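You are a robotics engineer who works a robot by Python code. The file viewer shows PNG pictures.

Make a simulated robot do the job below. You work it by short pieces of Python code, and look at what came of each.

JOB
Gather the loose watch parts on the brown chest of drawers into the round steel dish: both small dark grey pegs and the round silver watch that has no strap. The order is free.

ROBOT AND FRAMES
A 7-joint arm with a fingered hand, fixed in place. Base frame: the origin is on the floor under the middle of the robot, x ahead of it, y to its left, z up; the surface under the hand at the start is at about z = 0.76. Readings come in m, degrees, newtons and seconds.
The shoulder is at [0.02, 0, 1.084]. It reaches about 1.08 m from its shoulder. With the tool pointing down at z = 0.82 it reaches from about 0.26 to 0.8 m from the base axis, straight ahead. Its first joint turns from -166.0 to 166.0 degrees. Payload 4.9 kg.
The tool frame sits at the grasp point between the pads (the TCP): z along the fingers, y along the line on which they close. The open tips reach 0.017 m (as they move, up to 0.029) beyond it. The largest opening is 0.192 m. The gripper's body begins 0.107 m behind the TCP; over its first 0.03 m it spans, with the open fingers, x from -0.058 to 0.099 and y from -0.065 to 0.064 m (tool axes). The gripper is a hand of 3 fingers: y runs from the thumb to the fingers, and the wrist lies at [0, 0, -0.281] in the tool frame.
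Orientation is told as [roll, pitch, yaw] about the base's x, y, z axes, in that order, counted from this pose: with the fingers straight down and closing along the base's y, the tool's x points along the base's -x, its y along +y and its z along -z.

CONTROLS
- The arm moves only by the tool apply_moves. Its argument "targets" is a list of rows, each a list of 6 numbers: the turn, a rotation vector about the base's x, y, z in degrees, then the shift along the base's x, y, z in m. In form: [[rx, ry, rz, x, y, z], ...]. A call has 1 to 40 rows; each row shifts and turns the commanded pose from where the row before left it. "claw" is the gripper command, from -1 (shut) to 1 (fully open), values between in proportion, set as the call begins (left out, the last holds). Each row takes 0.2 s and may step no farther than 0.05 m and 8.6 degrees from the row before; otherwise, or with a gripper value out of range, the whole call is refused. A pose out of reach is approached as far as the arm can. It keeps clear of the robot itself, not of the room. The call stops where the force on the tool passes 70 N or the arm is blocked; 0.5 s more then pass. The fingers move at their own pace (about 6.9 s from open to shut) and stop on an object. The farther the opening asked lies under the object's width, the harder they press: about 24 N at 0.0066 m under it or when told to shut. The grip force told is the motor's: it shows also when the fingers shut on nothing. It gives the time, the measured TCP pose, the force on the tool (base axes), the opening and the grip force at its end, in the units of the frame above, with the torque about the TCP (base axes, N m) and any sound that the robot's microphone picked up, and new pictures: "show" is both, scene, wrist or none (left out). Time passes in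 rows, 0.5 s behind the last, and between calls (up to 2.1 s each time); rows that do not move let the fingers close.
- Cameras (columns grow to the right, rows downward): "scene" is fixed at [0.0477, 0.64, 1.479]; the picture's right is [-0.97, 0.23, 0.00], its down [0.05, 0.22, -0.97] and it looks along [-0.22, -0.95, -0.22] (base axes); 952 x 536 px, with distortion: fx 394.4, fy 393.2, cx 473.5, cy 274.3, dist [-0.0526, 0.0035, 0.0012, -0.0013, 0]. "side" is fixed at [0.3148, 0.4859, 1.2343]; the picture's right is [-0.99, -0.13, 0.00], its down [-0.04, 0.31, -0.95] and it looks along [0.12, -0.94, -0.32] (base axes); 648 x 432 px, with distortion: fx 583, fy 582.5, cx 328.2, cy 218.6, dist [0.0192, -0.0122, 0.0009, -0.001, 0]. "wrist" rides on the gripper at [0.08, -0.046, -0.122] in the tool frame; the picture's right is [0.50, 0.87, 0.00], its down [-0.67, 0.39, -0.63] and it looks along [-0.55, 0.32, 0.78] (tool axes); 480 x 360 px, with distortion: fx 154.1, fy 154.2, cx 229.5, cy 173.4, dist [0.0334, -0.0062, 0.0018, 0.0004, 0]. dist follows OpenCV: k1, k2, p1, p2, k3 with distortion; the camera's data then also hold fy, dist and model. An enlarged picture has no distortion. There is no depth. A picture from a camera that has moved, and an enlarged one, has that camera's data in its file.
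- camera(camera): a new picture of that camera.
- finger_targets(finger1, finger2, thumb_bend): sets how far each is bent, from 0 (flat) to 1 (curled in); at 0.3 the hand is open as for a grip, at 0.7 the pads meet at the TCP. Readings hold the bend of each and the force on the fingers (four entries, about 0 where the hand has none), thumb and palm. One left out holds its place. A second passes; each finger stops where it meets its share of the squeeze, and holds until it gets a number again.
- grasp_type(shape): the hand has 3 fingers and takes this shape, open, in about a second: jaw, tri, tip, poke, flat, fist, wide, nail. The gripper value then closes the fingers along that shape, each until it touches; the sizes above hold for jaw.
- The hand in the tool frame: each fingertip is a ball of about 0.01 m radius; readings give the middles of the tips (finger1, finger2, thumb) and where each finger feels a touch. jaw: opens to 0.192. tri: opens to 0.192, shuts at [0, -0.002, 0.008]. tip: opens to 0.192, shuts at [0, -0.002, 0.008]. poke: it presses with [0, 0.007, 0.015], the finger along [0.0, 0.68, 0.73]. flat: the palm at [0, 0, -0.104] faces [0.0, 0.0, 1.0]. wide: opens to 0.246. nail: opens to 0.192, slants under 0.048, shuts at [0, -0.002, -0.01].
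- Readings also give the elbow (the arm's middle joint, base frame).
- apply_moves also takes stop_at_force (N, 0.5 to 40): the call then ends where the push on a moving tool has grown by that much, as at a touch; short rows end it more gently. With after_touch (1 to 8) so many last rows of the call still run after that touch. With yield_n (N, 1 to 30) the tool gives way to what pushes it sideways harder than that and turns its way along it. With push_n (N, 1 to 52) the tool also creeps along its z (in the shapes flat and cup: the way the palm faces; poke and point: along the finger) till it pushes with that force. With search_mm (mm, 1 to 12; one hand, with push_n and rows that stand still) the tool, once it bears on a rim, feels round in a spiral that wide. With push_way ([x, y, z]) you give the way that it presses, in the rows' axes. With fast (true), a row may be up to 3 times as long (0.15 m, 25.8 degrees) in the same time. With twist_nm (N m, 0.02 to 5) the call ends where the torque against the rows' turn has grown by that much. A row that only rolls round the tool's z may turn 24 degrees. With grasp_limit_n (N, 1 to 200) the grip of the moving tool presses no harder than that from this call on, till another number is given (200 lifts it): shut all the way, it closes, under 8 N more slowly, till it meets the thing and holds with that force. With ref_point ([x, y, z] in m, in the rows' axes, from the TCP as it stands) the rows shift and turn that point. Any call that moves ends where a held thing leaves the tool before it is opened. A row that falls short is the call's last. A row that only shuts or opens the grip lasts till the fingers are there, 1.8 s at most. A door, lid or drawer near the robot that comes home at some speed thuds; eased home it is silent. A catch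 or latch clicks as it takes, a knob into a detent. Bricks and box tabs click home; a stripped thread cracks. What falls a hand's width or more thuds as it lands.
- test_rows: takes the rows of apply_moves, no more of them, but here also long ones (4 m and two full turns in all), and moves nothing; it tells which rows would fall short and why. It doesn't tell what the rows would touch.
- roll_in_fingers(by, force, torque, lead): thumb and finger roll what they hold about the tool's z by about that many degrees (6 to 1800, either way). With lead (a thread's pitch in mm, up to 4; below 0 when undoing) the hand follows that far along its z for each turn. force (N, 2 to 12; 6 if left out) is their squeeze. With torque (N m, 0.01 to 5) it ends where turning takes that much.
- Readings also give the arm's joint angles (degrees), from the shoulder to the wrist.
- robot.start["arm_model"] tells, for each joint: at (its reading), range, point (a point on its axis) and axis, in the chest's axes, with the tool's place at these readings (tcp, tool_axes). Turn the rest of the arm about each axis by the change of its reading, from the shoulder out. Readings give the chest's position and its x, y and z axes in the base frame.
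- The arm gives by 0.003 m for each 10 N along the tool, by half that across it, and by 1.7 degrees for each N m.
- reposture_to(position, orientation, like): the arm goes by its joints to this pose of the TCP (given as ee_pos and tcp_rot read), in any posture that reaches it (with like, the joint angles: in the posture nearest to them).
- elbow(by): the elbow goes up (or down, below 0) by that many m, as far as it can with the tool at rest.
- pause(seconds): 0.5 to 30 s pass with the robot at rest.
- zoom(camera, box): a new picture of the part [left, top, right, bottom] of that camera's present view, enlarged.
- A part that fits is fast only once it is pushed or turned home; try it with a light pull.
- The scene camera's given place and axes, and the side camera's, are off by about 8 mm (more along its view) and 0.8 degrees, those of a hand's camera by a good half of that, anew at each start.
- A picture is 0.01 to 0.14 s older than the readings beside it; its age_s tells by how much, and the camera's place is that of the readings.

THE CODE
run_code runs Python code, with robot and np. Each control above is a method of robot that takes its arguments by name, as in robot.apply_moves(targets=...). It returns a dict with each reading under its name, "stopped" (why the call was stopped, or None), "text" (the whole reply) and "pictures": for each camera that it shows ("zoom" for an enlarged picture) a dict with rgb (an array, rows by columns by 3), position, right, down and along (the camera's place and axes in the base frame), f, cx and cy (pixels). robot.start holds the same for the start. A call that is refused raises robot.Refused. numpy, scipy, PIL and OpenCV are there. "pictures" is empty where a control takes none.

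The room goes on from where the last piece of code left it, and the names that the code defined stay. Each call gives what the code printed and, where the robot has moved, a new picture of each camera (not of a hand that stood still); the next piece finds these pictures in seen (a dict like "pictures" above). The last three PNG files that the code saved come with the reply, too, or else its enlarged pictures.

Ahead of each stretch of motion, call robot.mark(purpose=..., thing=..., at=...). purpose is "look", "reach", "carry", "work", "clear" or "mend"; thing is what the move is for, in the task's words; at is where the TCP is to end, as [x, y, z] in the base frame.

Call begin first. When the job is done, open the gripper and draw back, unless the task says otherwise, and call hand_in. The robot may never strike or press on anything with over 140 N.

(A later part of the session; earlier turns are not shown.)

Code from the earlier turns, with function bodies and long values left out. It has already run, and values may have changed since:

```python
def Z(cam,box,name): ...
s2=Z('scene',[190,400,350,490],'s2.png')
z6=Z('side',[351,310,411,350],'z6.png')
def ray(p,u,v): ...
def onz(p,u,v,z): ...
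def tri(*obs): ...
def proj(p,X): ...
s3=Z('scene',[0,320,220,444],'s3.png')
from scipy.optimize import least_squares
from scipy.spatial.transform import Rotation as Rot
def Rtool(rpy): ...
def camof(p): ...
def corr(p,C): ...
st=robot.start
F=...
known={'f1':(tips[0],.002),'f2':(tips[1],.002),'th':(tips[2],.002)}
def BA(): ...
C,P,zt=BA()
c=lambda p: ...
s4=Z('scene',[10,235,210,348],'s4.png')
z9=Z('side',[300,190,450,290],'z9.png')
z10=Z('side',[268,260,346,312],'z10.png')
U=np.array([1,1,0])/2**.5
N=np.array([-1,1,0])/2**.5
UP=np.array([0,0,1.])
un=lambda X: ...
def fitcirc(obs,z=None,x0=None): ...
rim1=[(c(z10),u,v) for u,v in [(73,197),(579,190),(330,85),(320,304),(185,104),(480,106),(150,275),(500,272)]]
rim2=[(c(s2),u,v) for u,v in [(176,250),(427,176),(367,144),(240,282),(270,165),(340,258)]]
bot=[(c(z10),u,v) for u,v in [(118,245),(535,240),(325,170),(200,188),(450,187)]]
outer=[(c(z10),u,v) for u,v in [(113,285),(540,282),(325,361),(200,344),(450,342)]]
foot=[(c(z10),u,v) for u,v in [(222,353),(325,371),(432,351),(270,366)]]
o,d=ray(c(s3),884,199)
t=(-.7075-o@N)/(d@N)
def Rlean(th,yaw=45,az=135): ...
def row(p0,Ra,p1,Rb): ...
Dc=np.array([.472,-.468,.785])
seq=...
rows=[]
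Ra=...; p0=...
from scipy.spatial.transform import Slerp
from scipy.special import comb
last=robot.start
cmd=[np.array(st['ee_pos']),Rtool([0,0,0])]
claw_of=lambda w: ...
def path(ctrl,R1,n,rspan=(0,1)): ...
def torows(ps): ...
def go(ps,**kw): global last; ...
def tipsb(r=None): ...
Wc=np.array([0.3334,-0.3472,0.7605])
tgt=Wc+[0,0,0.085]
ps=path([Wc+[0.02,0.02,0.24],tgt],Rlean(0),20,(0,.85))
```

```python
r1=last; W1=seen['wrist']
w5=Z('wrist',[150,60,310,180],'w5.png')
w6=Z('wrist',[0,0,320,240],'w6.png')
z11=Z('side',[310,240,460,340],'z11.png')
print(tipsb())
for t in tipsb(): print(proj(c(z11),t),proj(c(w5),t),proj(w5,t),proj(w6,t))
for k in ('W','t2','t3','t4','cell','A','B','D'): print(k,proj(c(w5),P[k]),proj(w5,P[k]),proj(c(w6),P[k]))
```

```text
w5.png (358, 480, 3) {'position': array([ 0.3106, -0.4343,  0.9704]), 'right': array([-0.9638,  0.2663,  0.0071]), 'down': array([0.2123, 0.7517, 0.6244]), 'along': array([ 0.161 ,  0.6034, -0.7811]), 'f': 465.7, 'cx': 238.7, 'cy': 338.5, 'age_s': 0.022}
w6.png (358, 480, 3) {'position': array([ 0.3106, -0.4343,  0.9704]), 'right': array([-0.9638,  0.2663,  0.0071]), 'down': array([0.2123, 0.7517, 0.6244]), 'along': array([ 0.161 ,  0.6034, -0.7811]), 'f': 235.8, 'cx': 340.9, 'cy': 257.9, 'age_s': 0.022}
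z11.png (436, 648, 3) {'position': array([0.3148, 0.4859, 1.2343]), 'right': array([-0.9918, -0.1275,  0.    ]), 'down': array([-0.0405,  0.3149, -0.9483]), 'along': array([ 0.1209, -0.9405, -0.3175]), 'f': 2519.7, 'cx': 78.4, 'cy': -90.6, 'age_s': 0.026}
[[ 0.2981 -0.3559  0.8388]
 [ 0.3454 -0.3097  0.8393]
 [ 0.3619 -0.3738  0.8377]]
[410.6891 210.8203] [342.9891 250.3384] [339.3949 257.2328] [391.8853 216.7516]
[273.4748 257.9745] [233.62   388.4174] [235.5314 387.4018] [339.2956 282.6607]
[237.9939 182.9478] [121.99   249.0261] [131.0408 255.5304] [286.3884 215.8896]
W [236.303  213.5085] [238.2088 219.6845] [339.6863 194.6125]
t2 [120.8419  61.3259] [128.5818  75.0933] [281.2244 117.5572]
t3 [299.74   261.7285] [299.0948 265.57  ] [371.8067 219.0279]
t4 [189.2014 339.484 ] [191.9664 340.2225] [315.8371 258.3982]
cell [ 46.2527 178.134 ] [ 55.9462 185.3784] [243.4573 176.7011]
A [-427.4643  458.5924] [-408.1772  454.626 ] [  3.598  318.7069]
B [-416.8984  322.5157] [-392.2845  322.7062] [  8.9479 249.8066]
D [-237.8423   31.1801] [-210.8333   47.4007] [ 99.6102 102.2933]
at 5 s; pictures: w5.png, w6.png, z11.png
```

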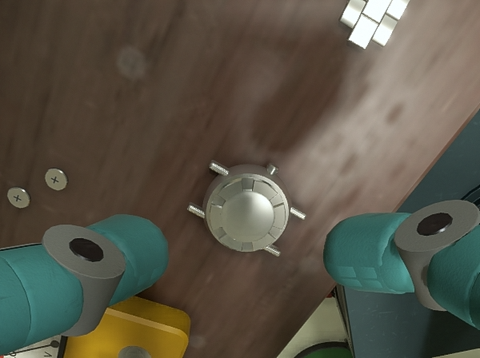

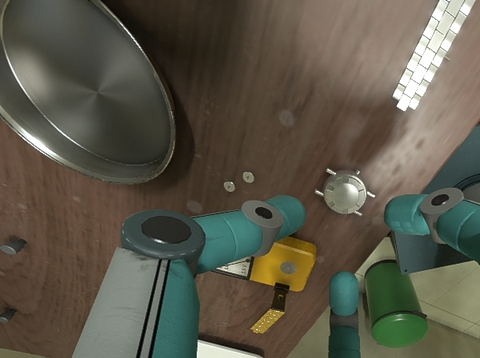

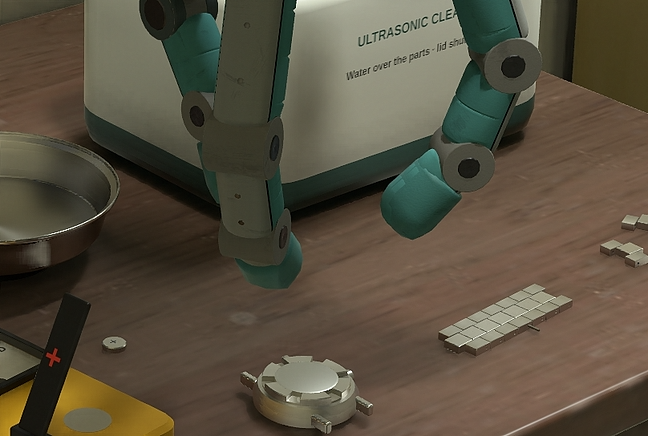

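```python
w7=Z('wrist',[0,150,100,225],'w7.png')
w8=Z('wrist',[180,110,300,200],'w8.png')
z12=Z('side',[180,60,360,180],'z12.png')
```

```text
w7.png (358, 480, 3) {'position': array([ 0.3106, -0.4343,  0.9704]), 'right': array([-0.9638,  0.2663,  0.0071]), 'down': array([0.2123, 0.7517, 0.6244]), 'along': array([ 0.161 ,  0.6034, -0.7811]), 'f': 753.0, 'cx': 1088.6, 'cy': 113.0, 'age_s': 0.022}
w8.png (358, 480, 3) {'position': array([ 0.3106, -0.4343,  0.9704]), 'right': array([-0.9638,  0.2663,  0.0071]), 'down': array([0.2123, 0.7517, 0.6244]), 'along': array([ 0.161 ,  0.6034, -0.7811]), 'f': 615.8, 'cx': 198.6, 'cy': 252.2, 'age_s': 0.022}
z12.png (436, 648, 3) {'position': array([0.3148, 0.4859, 1.2343]), 'right': array([-0.9918, -0.1275,  0.    ]), 'down': array([-0.0405,  0.3149, -0.9483]), 'along': array([ 0.1209, -0.9405, -0.3175]), 'f': 2102.2, 'cx': 533.2, 'cy': 573.6, 'age_s': 0.026}
at 5 s; pictures: w7.png, w8.png, z12.png
```

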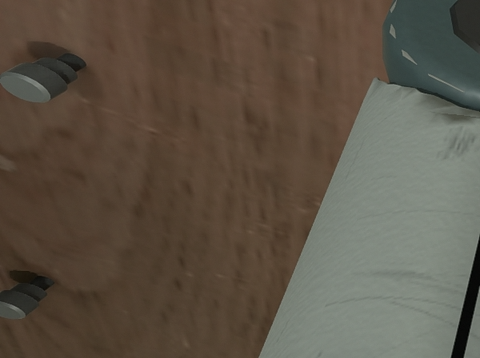

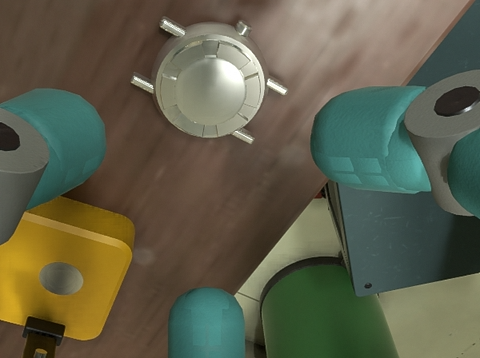

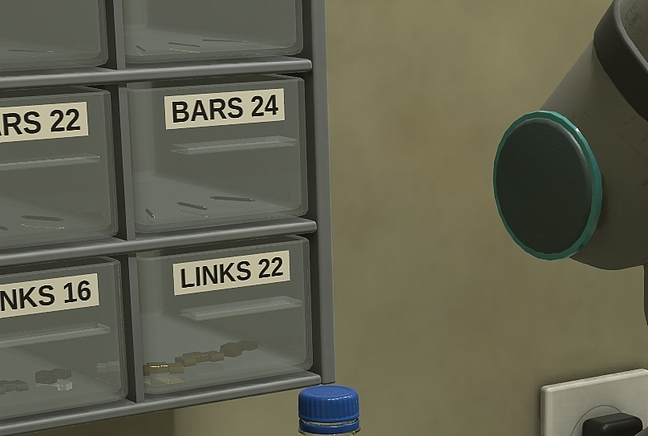

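```python
F['A'].append((w7,5,310)); F['B'].append((w7,25,87)); F['W'].append((w8,210,90)); F['t2'].append((w5,131,63)); F['cell'].append((w5,55,179)); F['D'].append((w6,98,92)); F['t4'].append((w8,142,256)); F['t1'].append((w7,2,163))
F['cabR']=[(z12,335,382),(s3,887,197)]
F['lab5']=[(z12,289,250),(s3,833,122)]
T=tipsb()
F['g1']=[(w8,358,139),(z11,409,212)]; F['g2']=[(w8,204,322),(z11,273,262)]; F['g3']=[(w8,59,136)]
known.update(g1=(T[0],.0015),g2=(T[1],.0015),g3=(T[2],.0015))
C,P,zt=BA()
for k in ('A','B','W','D','cabL','cabR','lab1','lab5'): print(k,un(P[k]))
print('lugs',[un(onz(c(w8),u,v,zt+.008)-P['W']) for u,v in [(163,21),(133,79),(286,91),(253,139),(246,22)]])
```

```text
cost 20.47106499376915 zt 0.7611635648634065 0.001072187165653673
[[ 0.101   0.2985 -0.3208]
 [-0.2711  0.7483  0.4928]
 [ 0.1498  0.1947  0.2171]] [[-0.0012  0.003   0.0016]
 [-0.0004 -0.0047  0.0051]
 [-0.0035 -0.0001  0.0096]]
A [ 0.7855 -0.3076  0.7756] [0.0012 0.0013 0.0012] [array([ 0.7, -1.6]), array([-0.2, -0.6]), array([-0.6,  0.7]), array([ 0.4, -0. ])]
B [ 0.6597 -0.3842  0.7756] [0.0009 0.0009 0.0011] [array([1.2, 2. ]), array([-0.5, -0.1]), array([-0.5,  0. ]), array([ 0.2, -0.1])]
t1 [ 0.7307 -0.3587  0.7612] [0.0011 0.0011 0.0011] [array([0.8, 0. ]), array([-0.3,  0.8]), array([ 2.4, -0.5]), array([-0.6, -0.1])]
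t2 [ 0.3593 -0.4129  0.7612] [0.0008 0.0008 0.0011] [array([-0.8,  3.9]), array([-0.9, -0.5]), array([ 0.4, -0.3])]
t3 [ 0.3104 -0.3102  0.7612] [0.0009 0.0013 0.0011] [array([-0.2,  0.9]), array([ 0. , -0.2])]
t4 [ 0.3794 -0.2788  0.7611] [0.0008 0.001  0.001 ] [array([ 0.4, -1.3]), array([-0.3,  0.4]), array([0. , 0.2])]
gold [ 0.5094 -0.1793  0.7648] [0.001  0.001  0.0013] [array([ 0.3, -0. ]), array([-0. ,  0.3])]
gold2 [ 0.4587 -0.2142  0.7638] [0.001  0.0009 0.0012] [array([ 0.6, -0.1]), array([ 0.3, -0.3]), array([-4.2, -0. ])]
W [ 0.3321 -0.3478  0.7737] [0.0008 0.0008 0.0011] [array([ 1.5, -0.5]), array([0.5, 0.3]), array([-0.4,  0.1])]
D [ 0.4693 -0.4606  0.7728] [0.0011 0.0008 0.0014] [array([-1.2, -0.4]), array([2.4, 0.5]), array([-0.1,  0.2])]
cell [ 0.4076 -0.382   0.7641] [0.0008 0.0008 0.0012] [array([0.5, 0.6]), array([-0.2, -0.5]), array([-0.2,  0.1])]
cabL [ 0.8099 -0.1939  0.9999] [0.002  0.0018 0.0014] [array([0., 0.]), array([-0. ,  0.1])]
lab1 [ 0.7995 -0.2175  1.062 ] [0.0034 0.004  0.0018] [array([-0.4, -0.2]), array([0.2, 0.2])]
lab2 [ 0.7505 -0.2517  1.0656] [0.0034 0.0043 0.0019] [array([0.8, 0.5]), array([-0.5, -0.3])]
lab3 [ 0.661  -0.3544  1.0653] [0.0026 0.0044 0.0018] [array([-0.5, -0.4]), array([0.4, 0.3])]
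lab4 [ 0.7309 -0.287   1.2091] [0.0029 0.004  0.0014] [array([-0.7, -0.4]), array([0.4, 0.2])]
f1 [ 0.4432 -0.1074  1.0714] [0.0011 0.0019 0.0011] [array([0.3, 0.1]), array([-0.3,  0. ])]
f2 [ 0.6255 -0.1062  1.0713] [0.0014 0.0016 0.0011] [array([0.2, 0.3]), array([-0.2, -0.3])]
th [ 0.5348 -0.2647  1.0719] [0.0011 0.0019 0.0011] [array([0.1, 0.1])]
cabR [ 0.5289 -0.4712  1.0011] [0.0017 0.0044 0.0019] [array([0.6, 0.7]), array([-0.6, -0.6])]
lab5 [ 0.5461 -0.456   1.0665] [0.0017 0.004  0.0016] [array([-0.4, -0.4]), array([0.4, 0.4])]
g1 [ 0.2973 -0.3558  0.8391] [0.0008 0.0009 0.001 ] [array([-0.4,  0. ]), array([ 1.5, -0.1])]
g2 [ 0.3455 -0.3094  0.8388] [0.0008 0.0009 0.0009] [array([ 0.5, -0.1]), array([-2.2, -0.6])]
g3 [ 0.3619 -0.3741  0.8376] [0.0009 0.0009 0.0014] [array([0., 0.])]
A [ 0.3379 -0.773   0.7756]
B [ 0.1948 -0.7381  0.7756]
W [-0.0111 -0.4807  0.7737]
D [ 0.0062 -0.6575  0.7728]
cabL [ 0.4356 -0.7098  0.9999]
cabR [ 0.0408 -0.7072  1.0011]
lab1 [ 0.4115 -0.7191  1.062 ]
lab5 [ 0.0637 -0.7086  1.0665]
lugs [array([-0.0108, -0.0228, -0.0045]), array([ 0.0106, -0.0228, -0.0045]), array([-0.0105,  0.0235, -0.0045]), array([ 0.0099,  0.0235, -0.0045]), array([-0.0231, -0.0002, -0.0045])]
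at 5 s; pictures: none, as the robot has not moved
```

```python
Wc=np.array([0.3321,-0.3478,0.761])
ps=path([Wc+[0,0,0.05],Wc+[0,0,0.0225]],Rlean(0,42.5),7,(0,.5))
r=go(ps,claw=claw_of(0.052))
print(tipsb())
w9=Z('wrist',[170,130,290,220],'w9.png')
z13=Z('side',[335,290,425,350],'z13.png')
print(proj(c(w9),P['W']))
```

```text
time_s: 6.8
ee_pos: [0.3321, -0.3487, 0.7844]
tcp_rot: [0.0, 0.0, 42.7]
ft_force: [-0.9, -0.3, 0.5]
wrist_torque: [0.01, 0.02, -0.03]
width: 0.0507
grasp_force: 0.2
shape: jaw
bend: [0.59, 0.59, 0.59]
finger forces: [0.0, 0.1, 0.1, 0.0, 0.0, 0.0]
fingertips: [[0.0297, 0.0183, 0.0078], [-0.0292, 0.0187, 0.0084], [-0.0004, -0.0359, 0.0083]]
joint angles: [39.8, 26.8, -1.9, 120.9, 0.0, 34.2, -172.4]
elbow: [0.169, -0.124, 1.3933]
joints allow a turn about the tool's z of: [340.0, 0.0]
chest position: [-0.0003, -0.0011, 1.0839]
chest axes: [[1.0, 0.0002, 0.0], [-0.0002, 1.0, 0.0], [0.0, 0.0, 1.0]]
cmd [ 0.3321 -0.3478  0.7835]
[[ 0.2979 -0.3554  0.7766]
 [ 0.3409 -0.3152  0.776 ]
 [ 0.3567 -0.3748  0.7761]]
w9.png (358, 480, 3) {'position': array([ 0.3036, -0.4363,  0.9074]), 'right': array([-0.9552,  0.2962,  0.0029]), 'down': array([0.2313, 0.7401, 0.6315]), 'along': array([ 0.1848,  0.6038, -0.7754]), 'f': 615.8, 'cx': 238.1, 'cy': 172.9, 'age_s': 0.042}
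z13.png (436, 648, 3) {'position': array([0.3148, 0.4859, 1.2343]), 'right': array([-0.9918, -0.1275,  0.    ]), 'down': array([-0.0405,  0.3149, -0.9483]), 'along': array([ 0.1209, -0.9405, -0.3175]), 'f': 4198.7, 'cx': -49.2, 'cy': -512.1, 'age_s': 0.046}
[244.4406 125.2772]
at 7 s; pictures: scene, wrist, side, w9.png, z13.png
```

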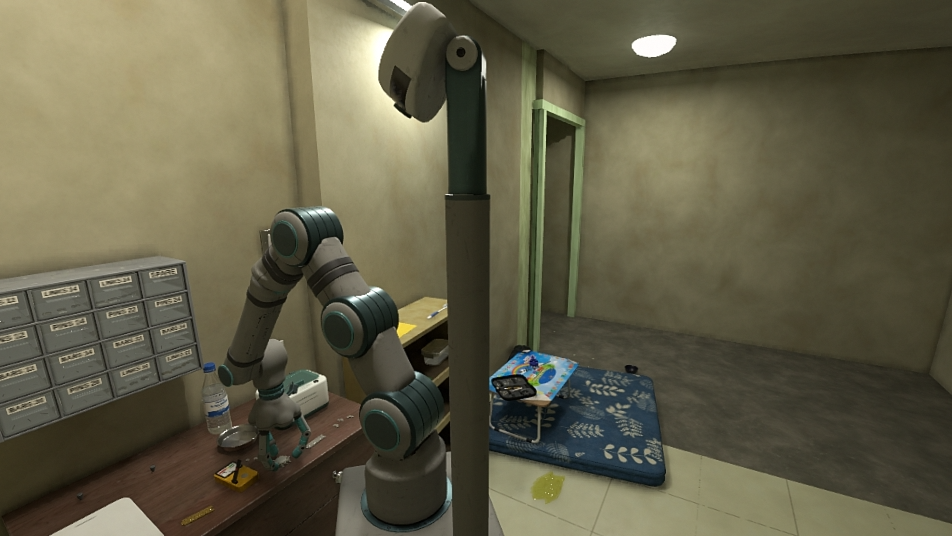

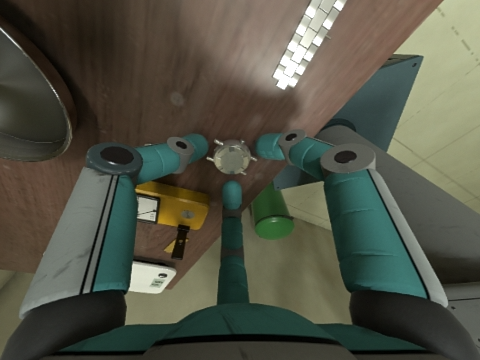

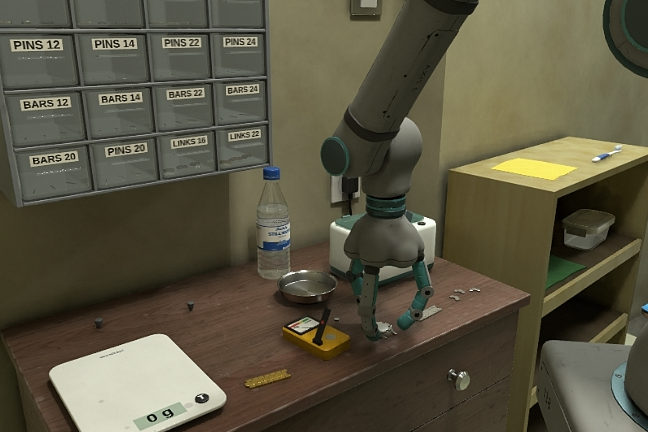

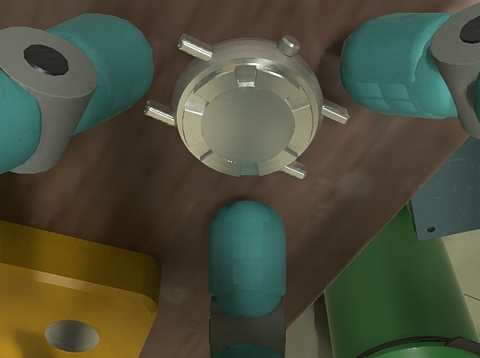

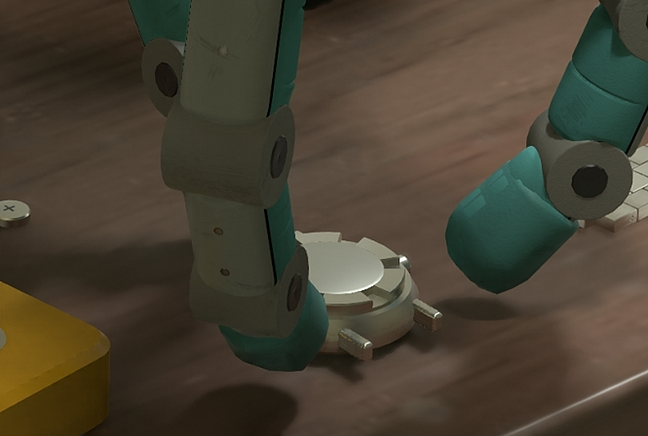

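```python
rows=[[0,0,0,0,0.0002,-0.002],[0,0,0,0,0.0002,-0.002]]+[[0,0,0,0,0,-0.001]]*5
last=robot.apply_moves(targets=rows,stop_at_force=2.0)
print(last['text']); print(tipsb())
z14=Z('side',[335,290,425,350],'z14.png')
```

```text
time_s: 8.4
ee_pos: [0.333, -0.3494, 0.7797]
tcp_rot: [0.1, 0.0, 42.7]
ft_force: [-0.2, -0.7, 0.7]
wrist_torque: [0.03, 0.03, 0.01]
width: 0.0515
grasp_force: 0.1
shape: jaw
bend: [0.59, 0.59, 0.59]
finger forces: [0.3, 0.3, 0.1, 0.0, 0.2, 0.0]
fingertips: [[0.0309, 0.018, 0.0078], [-0.0313, 0.0184, 0.0075], [-0.0004, -0.0359, 0.0083]]
touch: [-, [-0.0308, 0.015, 0.0194], -]
joint angles: [39.7, 27.4, -1.6, 120.7, 0.0, 33.5, -172.4]
elbow: [0.174, -0.1266, 1.3901]
joints allow a turn about the tool's z of: [340.0, 0.0]
chest position: [-0.0003, -0.0011, 1.0839]
chest axes: [[1.0, 0.0002, 0.0], [-0.0002, 1.0, 0.0], [0.0, 0.0, 1.0]]
stopped in row 6: the force on the tool changed by as much as was asked; the commanded pose now lies on the row's line, as far along as the tool got
[[ 0.2981 -0.3571  0.7719]
 [ 0.3435 -0.3146  0.7722]
 [ 0.3576 -0.3755  0.7713]]
z14.png (436, 648, 3) {'position': array([0.3148, 0.4859, 1.2343]), 'right': array([-0.9918, -0.1275,  0.    ]), 'down': array([-0.0405,  0.3149, -0.9483]), 'along': array([ 0.1209, -0.9405, -0.3175]), 'f': 4198.7, 'cx': -49.2, 'cy': -512.1, 'age_s': 0.03}
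at 8 s; pictures: scene, wrist, side, z14.png
```

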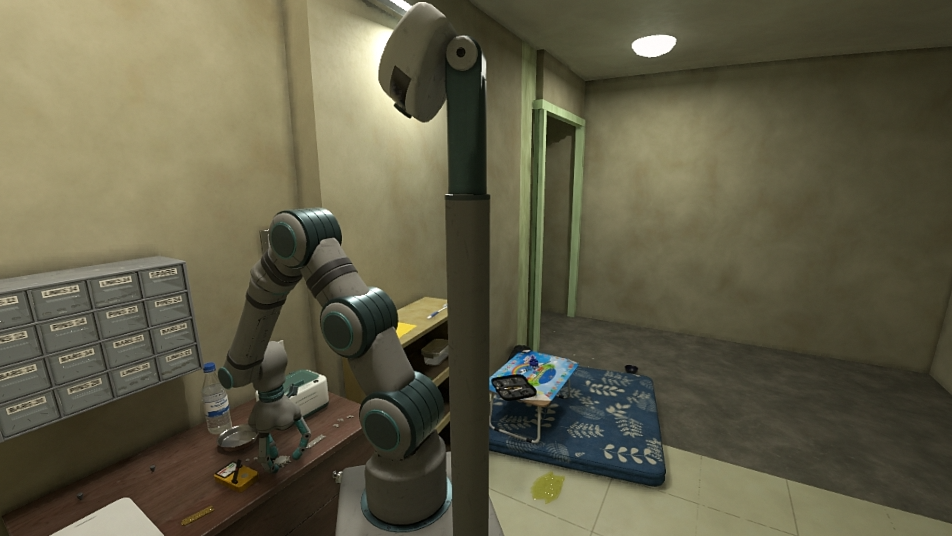

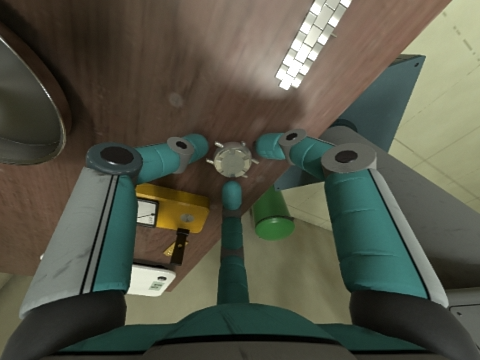

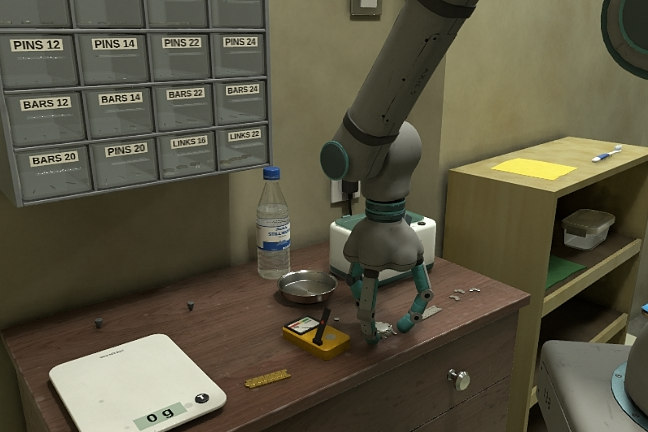

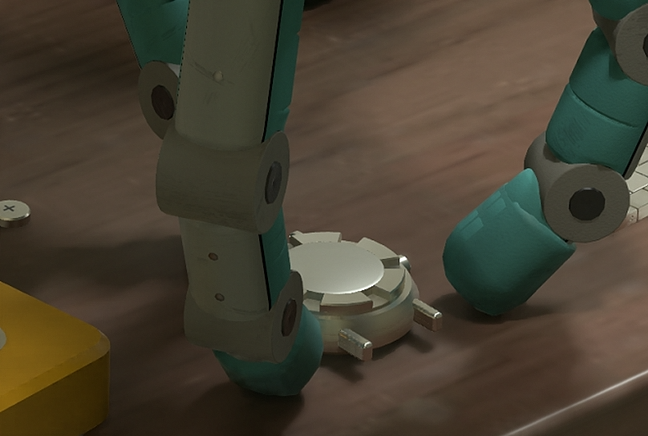

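```python
last=robot.apply_moves(targets=[[0,0,0,0,0,0]]*3,claw=-1,grasp_limit_n=8)
print(last['text']); print(tipsb())
z15=Z('side',[335,290,425,350],'z15.png')
w10=Z('wrist',[170,120,290,210],'w10.png')
```

```text
time_s: 10.1
ee_pos: [0.3315, -0.3478, 0.7805]
tcp_rot: [0.0, 0.0, 42.7]
ft_force: [-0.1, -0.5, 2.7]
mean force: [-0.18, -0.27, 1.83]
wrist_torque: [0.0, 0.01, -0.01]
width: 0.0321
grasp_force: 5.5
shape: jaw
bend: [0.64, 0.63, 0.64]
finger forces: [3.7, 4.4, 0.1, 0.1, 4.4, 0.0]
fingertips: [[0.0214, 0.0117, 0.0069], [-0.0233, 0.0131, 0.0076], [0.0, -0.0242, 0.0071]]
touch: [[0.0149, 0.0088, 0.01], [-0.0168, 0.0105, 0.0108], [-0.0011, -0.0178, 0.0103]]
joint angles: [39.7, 27.2, -1.6, 120.8, 0.0, 33.5, -172.4]
elbow: [0.1687, -0.1228, 1.3903]
joints allow a turn about the tool's z of: [340.0, 0.0]
chest position: [-0.0003, -0.0011, 1.0839]
chest axes: [[1.0, 0.0002, 0.0], [-0.0002, 1.0, 0.0], [0.0, 0.0, 1.0]]
[[ 0.3078 -0.3537  0.7736]
 [ 0.3397 -0.3224  0.7729]
 [ 0.3479 -0.3656  0.7734]]
z15.png (436, 648, 3) {'position': array([0.3148, 0.4859, 1.2343]), 'right': array([-0.9918, -0.1275,  0.    ]), 'down': array([-0.0405,  0.3149, -0.9483]), 'along': array([ 0.1209, -0.9405, -0.3175]), 'f': 4198.7, 'cx': -49.2, 'cy': -512.1, 'age_s': 0.044}
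w10.png (358, 480, 3) {'position': array([ 0.3045, -0.4361,  0.9019]), 'right': array([-0.9549,  0.2968,  0.0007]), 'down': array([0.2305, 0.7402, 0.6317]), 'along': array([ 0.187 ,  0.6034, -0.7752]), 'f': 615.2, 'cx': 238.0, 'cy': 212.5, 'age_s': 0.04}
at 10 s; pictures: scene, wrist, side, z15.png, w10.png
```

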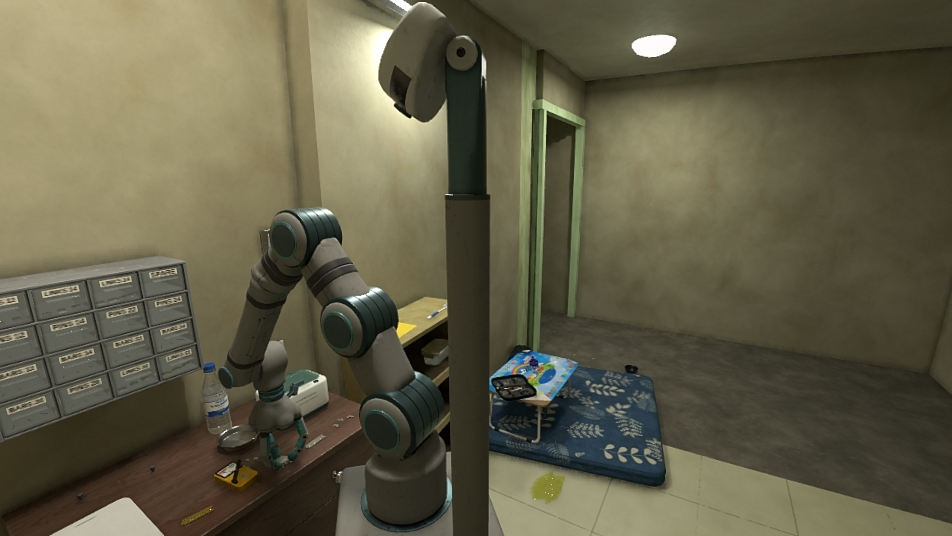

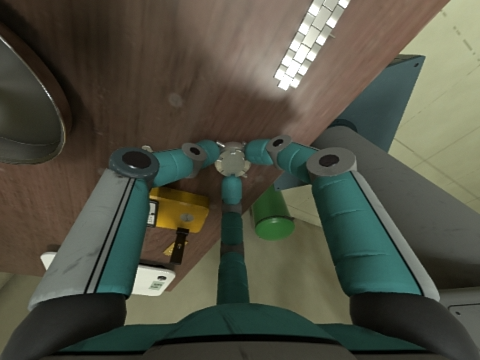

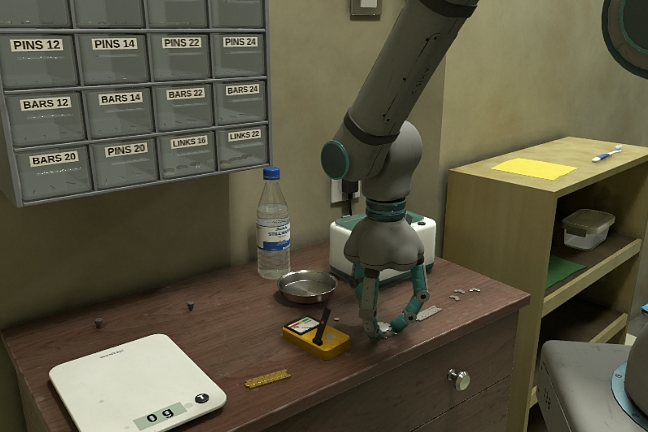

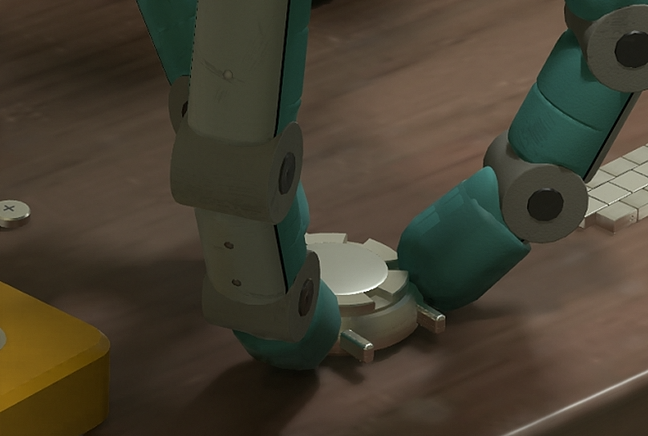

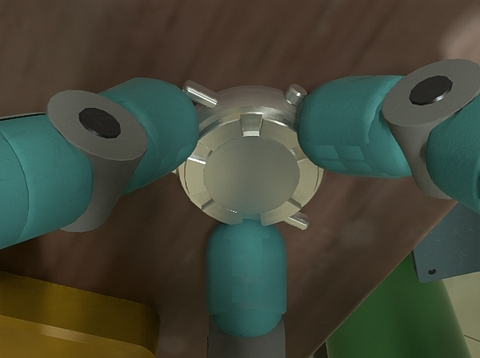

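```python
cmd[:]=[np.array([0.3321,-0.3478,0.7795]),Rlean(0,42.5)]
robot.mark(purpose='carry',thing='round silver watch',at=[0.47,-0.463,0.792])
r=go(path([cmd[0]+[0,0,0.03]],Rlean(0,42),6))
z16=Z('side',[335,280,425,340],'z16.png')
w11=Z('wrist',[0,0,320,240],'w11.png')
```

```text
time_s: 11.3
ee_pos: [0.3304, -0.3478, 0.8017]
tcp_rot: [0.1, 0.0, 42.2]
ft_force: [0.1, -0.1, 0.3]
wrist_torque: [-0.03, 0.01, 0.01]
width: 0.021
grasp_force: 0.0
shape: jaw
bend: [0.66, 0.66, 0.66]
finger forces: [0.0, 0.0, 0.0, 0.0, 0.0, 0.1]
fingertips: [[0.0172, 0.0102, 0.0076], [-0.0179, 0.01, 0.0072], [-0.0002, -0.0198, 0.0069]]
joint angles: [39.8, 24.7, -2.3, 121.5, 0.0, 36.1, -172.0]
elbow: [0.1607, -0.1162, 1.399]
joints allow a turn about the tool's z of: [340.0, 0.0]
chest position: [-0.0003, -0.0011, 1.0839]
chest axes: [[1.0, 0.0002, 0.0], [-0.0002, 1.0, 0.0], [0.0, 0.0, 1.0]]
stopped in row 5: the held thing left the tool; the commanded pose is now the measured one
cmd [ 0.3304 -0.3478  0.8017]
z16.png (436, 648, 3) {'position': array([0.3148, 0.4859, 1.2343]), 'right': array([-0.9918, -0.1275,  0.    ]), 'down': array([-0.0405,  0.3149, -0.9483]), 'along': array([ 0.1209, -0.9405, -0.3175]), 'f': 4198.7, 'cx': -49.2, 'cy': -440.2, 'age_s': 0.045}
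w11.png (358, 480, 3) {'position': array([ 0.3021, -0.4361,  0.9242]), 'right': array([-0.9523,  0.3053,  0.001 ]), 'down': array([0.2376, 0.739 , 0.6304]), 'along': array([ 0.1918,  0.6005, -0.7762]), 'f': 235.8, 'cx': 340.9, 'cy': 257.9, 'age_s': 0.045}
at 11 s; pictures: scene, wrist, side, z16.png, w11.png
```

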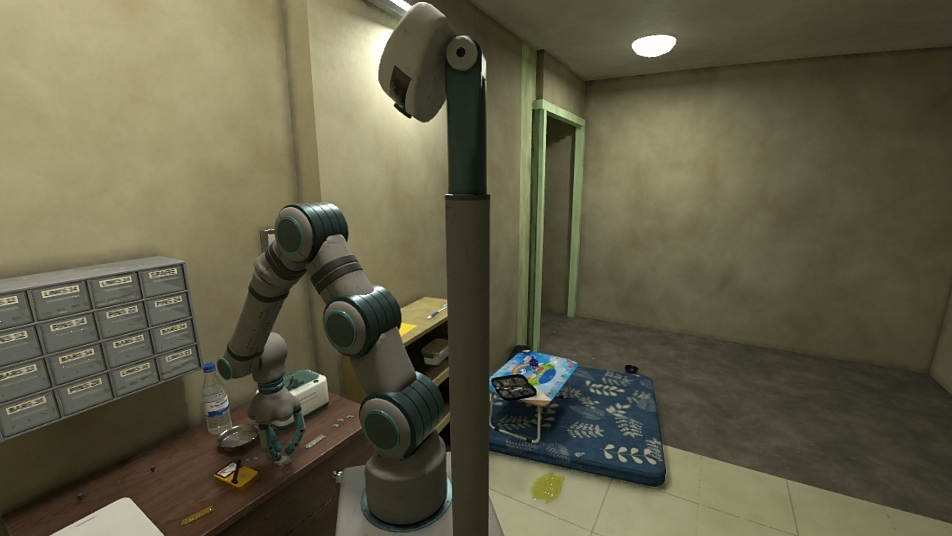

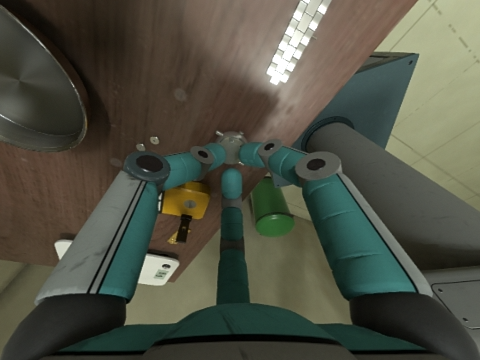

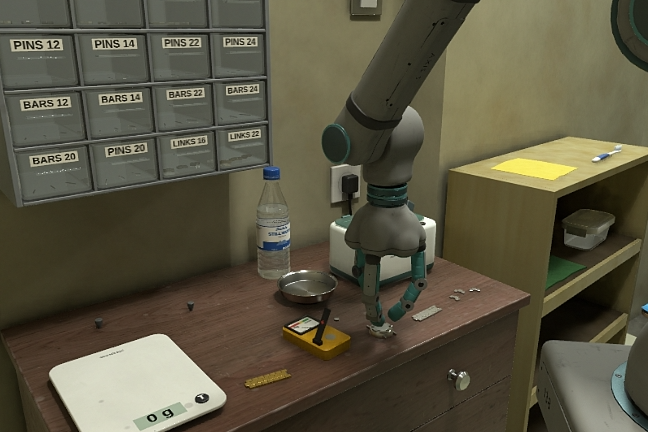

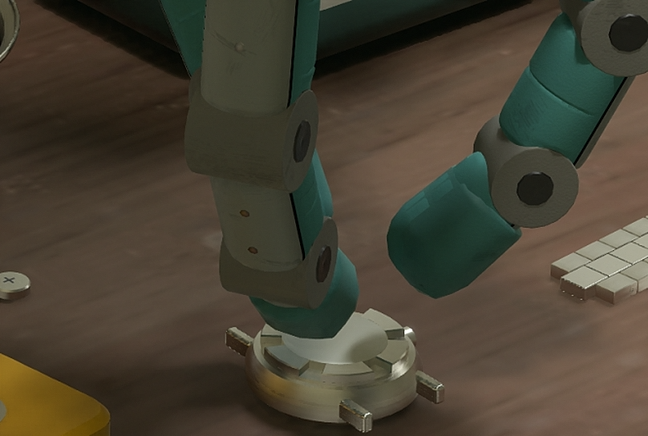

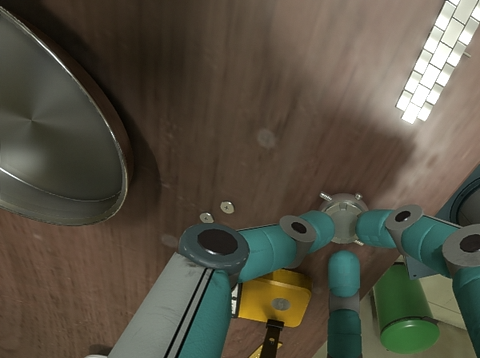

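```python
robot.mark(purpose='mend',thing='round silver watch',at=[0.332,-0.348,0.765])
last=robot.grasp_type(shape='nail'); print(last['text']); print(tipsb())
```

```text
time_s: 12.4
ee_pos: [0.3306, -0.3479, 0.8015]
tcp_rot: [0.1, 0.0, 42.2]
ft_force: [0.0, 0.4, 0.1]
wrist_torque: [0.0, 0.0, 0.02]
width: 0.1831
grasp_force: 0.0
shape: nail
bend: [0.31, 0.31, 0.32]
finger forces: [0.1, 0.0, 0.0, 0.0, 0.0, 0.0]
fingertips: [[0.0872, 0.0505, 0.0108], [-0.0877, 0.0515, 0.0091], [-0.0003, -0.1012, 0.0094]]
joint angles: [39.8, 24.8, -2.3, 121.4, 0.0, 36.1, -172.0]
elbow: [0.1607, -0.1162, 1.399]
chest position: [-0.0003, -0.0011, 1.0839]
chest axes: [[1.0, 0.0002, 0.0], [-0.0002, 1.0, 0.0], [0.0, 0.0, 1.0]]
[[ 0.2321 -0.369   0.7908]
 [ 0.361  -0.2508  0.7925]
 [ 0.3988 -0.4227  0.7919]]
at 12 s; pictures: scene, wrist, side
```

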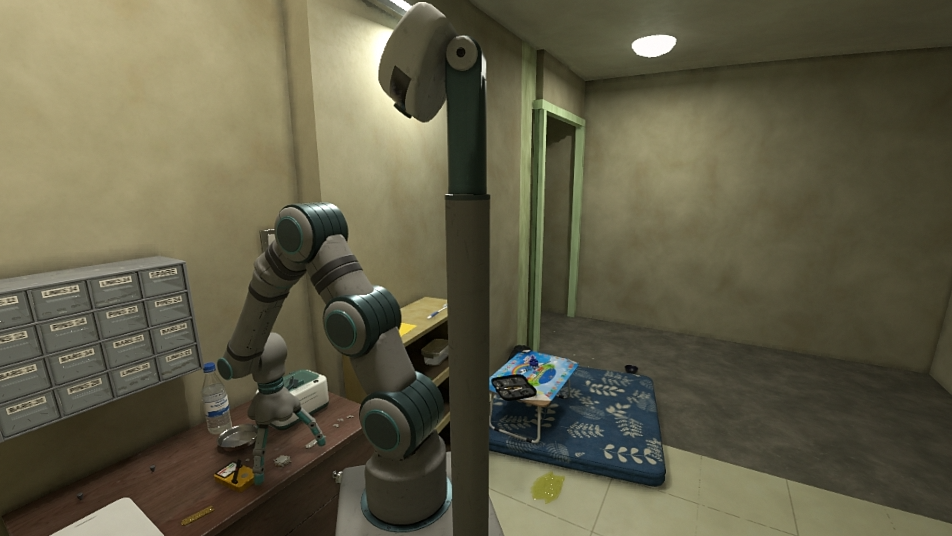

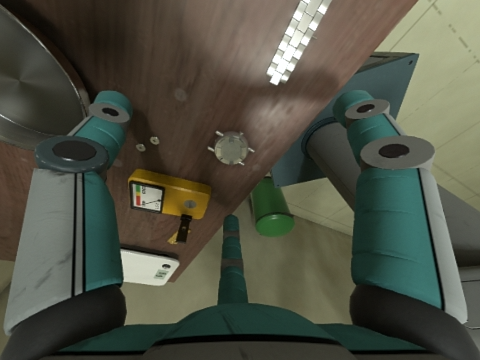

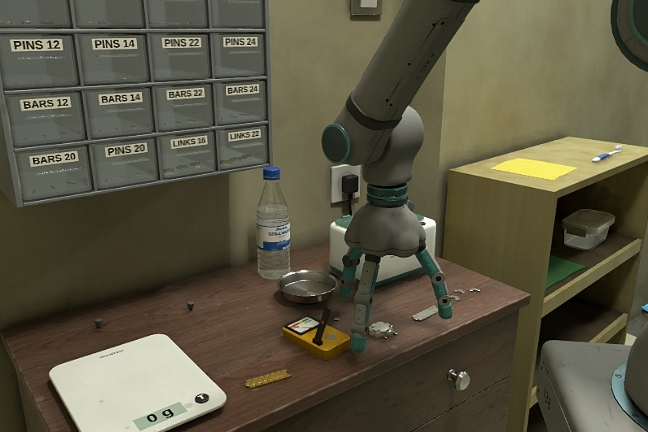

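```python
w12=Z('wrist',[190,120,270,180],'w12.png')
z17=Z('side',[351,310,411,350],'z17.png')
print(proj(c(w12),P['W']),proj(c(z17),P['W']))
```

```text
w12.png (358, 480, 3) {'position': array([ 0.3022, -0.4362,  0.9242]), 'right': array([-0.9522,  0.3053,  0.001 ]), 'down': array([0.2376, 0.739 , 0.6304]), 'along': array([ 0.1917,  0.6005, -0.7762]), 'f': 923.3, 'cx': 237.0, 'cy': 319.0, 'age_s': 0.03}
z17.png (436, 648, 3) {'position': array([0.3148, 0.4859, 1.2343]), 'right': array([-0.9918, -0.1275,  0.    ]), 'down': array([-0.0405,  0.3149, -0.9483]), 'along': array([ 0.1209, -0.9405, -0.3175]), 'f': 6300.8, 'cx': -246.5, 'cy': -985.4, 'age_s': 0.033}
[243.9727 197.3326] [325.5124 183.4615]
at 12 s; pictures: w12.png, z17.png
```

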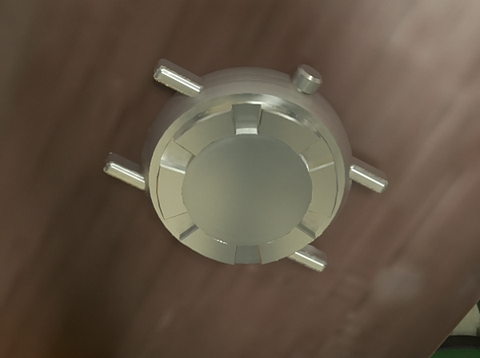

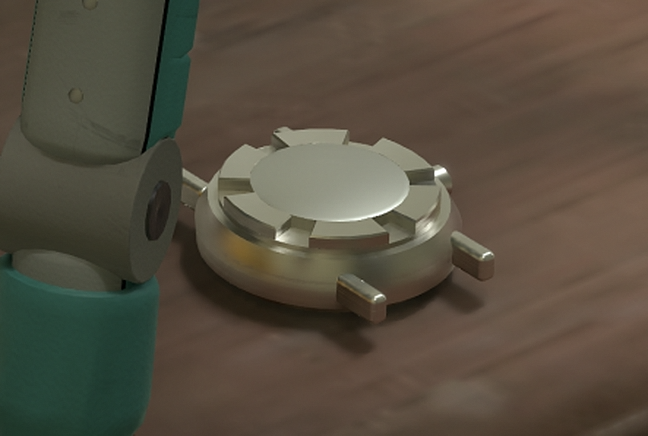

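```python
Wc=np.array([0.3315,-0.3478,0.7605])
ps=path([Wc+[0,0,0.0405]],Rlean(0,42),22)
r=go(ps,claw=claw_of(0.047),grasp_limit_n=8); print(tipsb())
z18=Z('side',[320,265,440,345],'z18.png')
w13=Z('wrist',[170,110,290,200],'w13.png')
```

```text
time_s: 19.6
ee_pos: [0.3327, -0.3482, 0.8012]
tcp_rot: [0.1, 0.0, 42.2]
ft_force: [-0.3, -0.3, -0.4]
mean force: [0.23, -0.06, -0.14]
wrist_torque: [0.01, -0.01, 0.0]
width: 0.0481
grasp_force: 0.1
shape: nail
bend: [0.66, 0.65, 0.52]
finger forces: [0.1, 0.0, 0.0, 0.0, 0.0, 0.0]
fingertips: [[0.0282, 0.0161, -0.0108], [-0.0291, 0.0159, -0.01], [-0.0006, -0.0346, -0.0096]]
joint angles: [39.7, 24.8, -2.2, 121.3, 0.0, 36.2, -171.9]
elbow: [0.1631, -0.1169, 1.4022]
joints allow a turn about the tool's z of: [340.0, 0.0]
chest position: [-0.0003, -0.0011, 1.0839]
chest axes: [[1.0, 0.0002, 0.0], [-0.0002, 1.0, 0.0], [0.0, 0.0, 1.0]]
cmd [ 0.3315 -0.3478  0.801 ]
[[ 0.301  -0.3552  0.812 ]
 [ 0.3436 -0.3169  0.8112]
 [ 0.3564 -0.3734  0.8107]]
z18.png (436, 648, 3) {'position': array([0.3148, 0.4859, 1.2343]), 'right': array([-0.9918, -0.1275,  0.    ]), 'down': array([-0.0405,  0.3149, -0.9483]), 'along': array([ 0.1209, -0.9405, -0.3175]), 'f': 3148.3, 'cx': 44.2, 'cy': -248.4, 'age_s': 0.038}
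w13.png (358, 480, 3) {'position': array([ 0.3032, -0.4361,  0.9241]), 'right': array([-0.9527,  0.3041,  0.0008]), 'down': array([0.2362, 0.7386, 0.6314]), 'along': array([ 0.1915,  0.6018, -0.7754]), 'f': 615.8, 'cx': 238.1, 'cy': 252.2, 'age_s': 0.034}
at 20 s; pictures: scene, wrist, side, z18.png, w13.png
```

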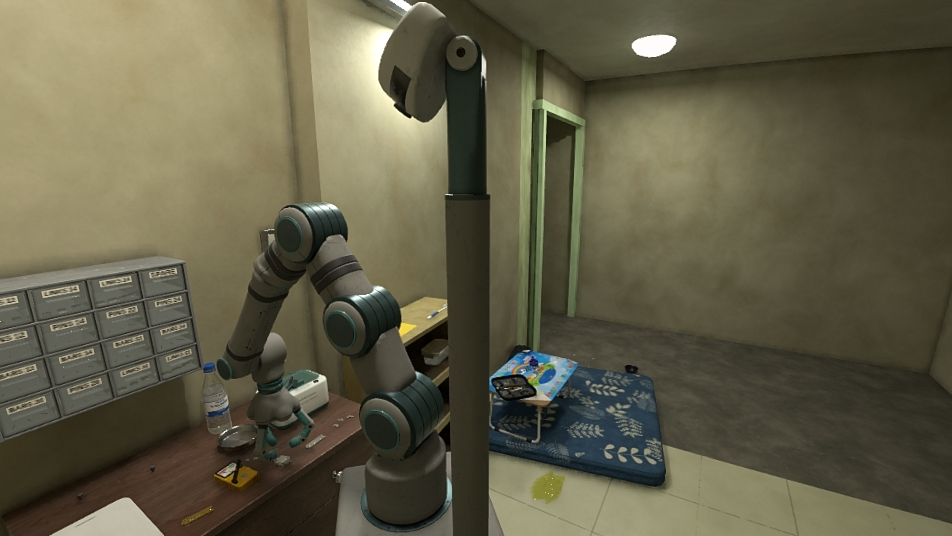

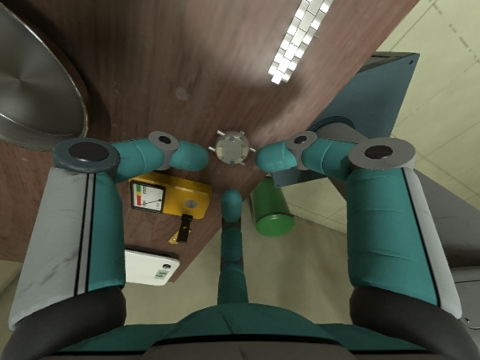

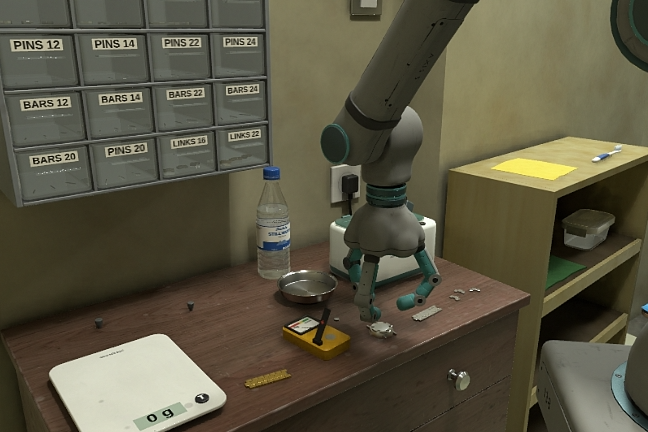

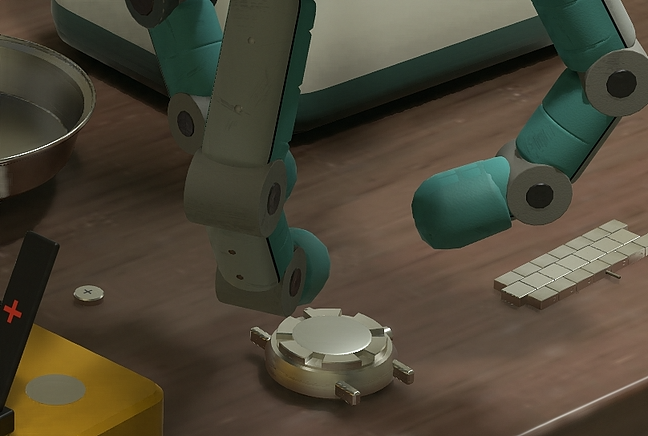

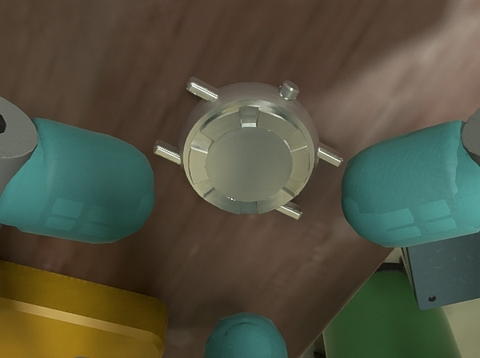

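```python
ps=path([Wc+[0,0,0.005]],Rlean(0,42),6)
r=go(ps); print(tipsb())
assert not r['stopped'] and abs(r['ft_force'][2])<2.5
last=robot.apply_moves(targets=[[0]*6]*4,push_n=3); print(last['text']); print(tipsb())
z19=Z('side',[335,290,425,350],'z19.png')
w14=Z('wrist',[170,130,290,220],'w14.png')
```

```text
time_s: 21.3
ee_pos: [0.3319, -0.3482, 0.7664]
tcp_rot: [0.1, 0.0, 42.2]
ft_force: [-0.3, -0.2, 0.8]
wrist_torque: [0.01, -0.02, -0.02]
width: 0.0481
grasp_force: 0.1
shape: nail
bend: [0.66, 0.65, 0.53]
finger forces: [0.1, 0.0, 0.0, 0.1, 0.0, 0.0]
fingertips: [[0.0278, 0.0162, -0.0114], [-0.0291, 0.0159, -0.01], [-0.0006, -0.0346, -0.0096]]
joint angles: [39.7, 28.3, -0.3, 120.0, 0.0, 32.0, -171.9]
elbow: [0.1788, -0.1306, 1.3832]
joints allow a turn about the tool's z of: [340.0, 0.0]
chest position: [-0.0002, -0.0011, 1.0839]
chest axes: [[1.0, 0.0002, -0.0001], [-0.0002, 1.0, 0.0], [0.0001, 0.0, 1.0]]
cmd [ 0.3315 -0.3478  0.7655]
[[ 0.3004 -0.3549  0.7778]
 [ 0.3428 -0.3169  0.7764]
 [ 0.3556 -0.3734  0.7759]]
time_s: 22.4
ee_pos: [0.3318, -0.3484, 0.7628]
tcp_rot: [0.1, 0.0, 42.2]
ft_force: [-0.7, 0.1, -0.3]
mean force: [-0.01, -0.03, -0.04]
wrist_torque: [-0.03, 0.0, 0.02]
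width: 0.0481
grasp_force: 0.1
shape: nail
bend: [0.66, 0.65, 0.53]
finger forces: [0.0, 0.1, 0.1, 0.0, 0.0, 0.1]
fingertips: [[0.0278, 0.0162, -0.0114], [-0.0291, 0.0159, -0.01], [-0.0006, -0.0346, -0.0096]]
joint angles: [39.7, 28.7, -0.1, 119.8, 0.0, 31.5, -171.9]
elbow: [0.1784, -0.1299, 1.3826]
joints allow a turn about the tool's z of: [340.0, 0.0]
chest position: [-0.0002, -0.0011, 1.0839]
chest axes: [[1.0, 0.0002, -0.0001], [-0.0002, 1.0, 0.0], [0.0001, 0.0, 1.0]]
[[ 0.3003 -0.3551  0.7742]
 [ 0.3427 -0.3171  0.7728]
 [ 0.3555 -0.3736  0.7723]]
z19.png (436, 648, 3) {'position': array([0.3148, 0.4859, 1.2343]), 'right': array([-0.9918, -0.1275,  0.    ]), 'down': array([-0.0405,  0.3149, -0.9483]), 'along': array([ 0.1209, -0.9405, -0.3175]), 'f': 4198.7, 'cx': -49.2, 'cy': -512.1, 'age_s': 0.02}
w14.png (358, 480, 3) {'position': array([ 0.3041, -0.4353,  0.8855]), 'right': array([-0.9522,  0.3056,  0.0001]), 'down': array([0.2368, 0.7378, 0.632 ]), 'along': array([ 0.193 ,  0.6018, -0.775 ]), 'f': 615.8, 'cx': 238.1, 'cy': 172.9, 'age_s': 0.05}
at 22 s; pictures: scene, wrist, side, z19.png, w14.png
```

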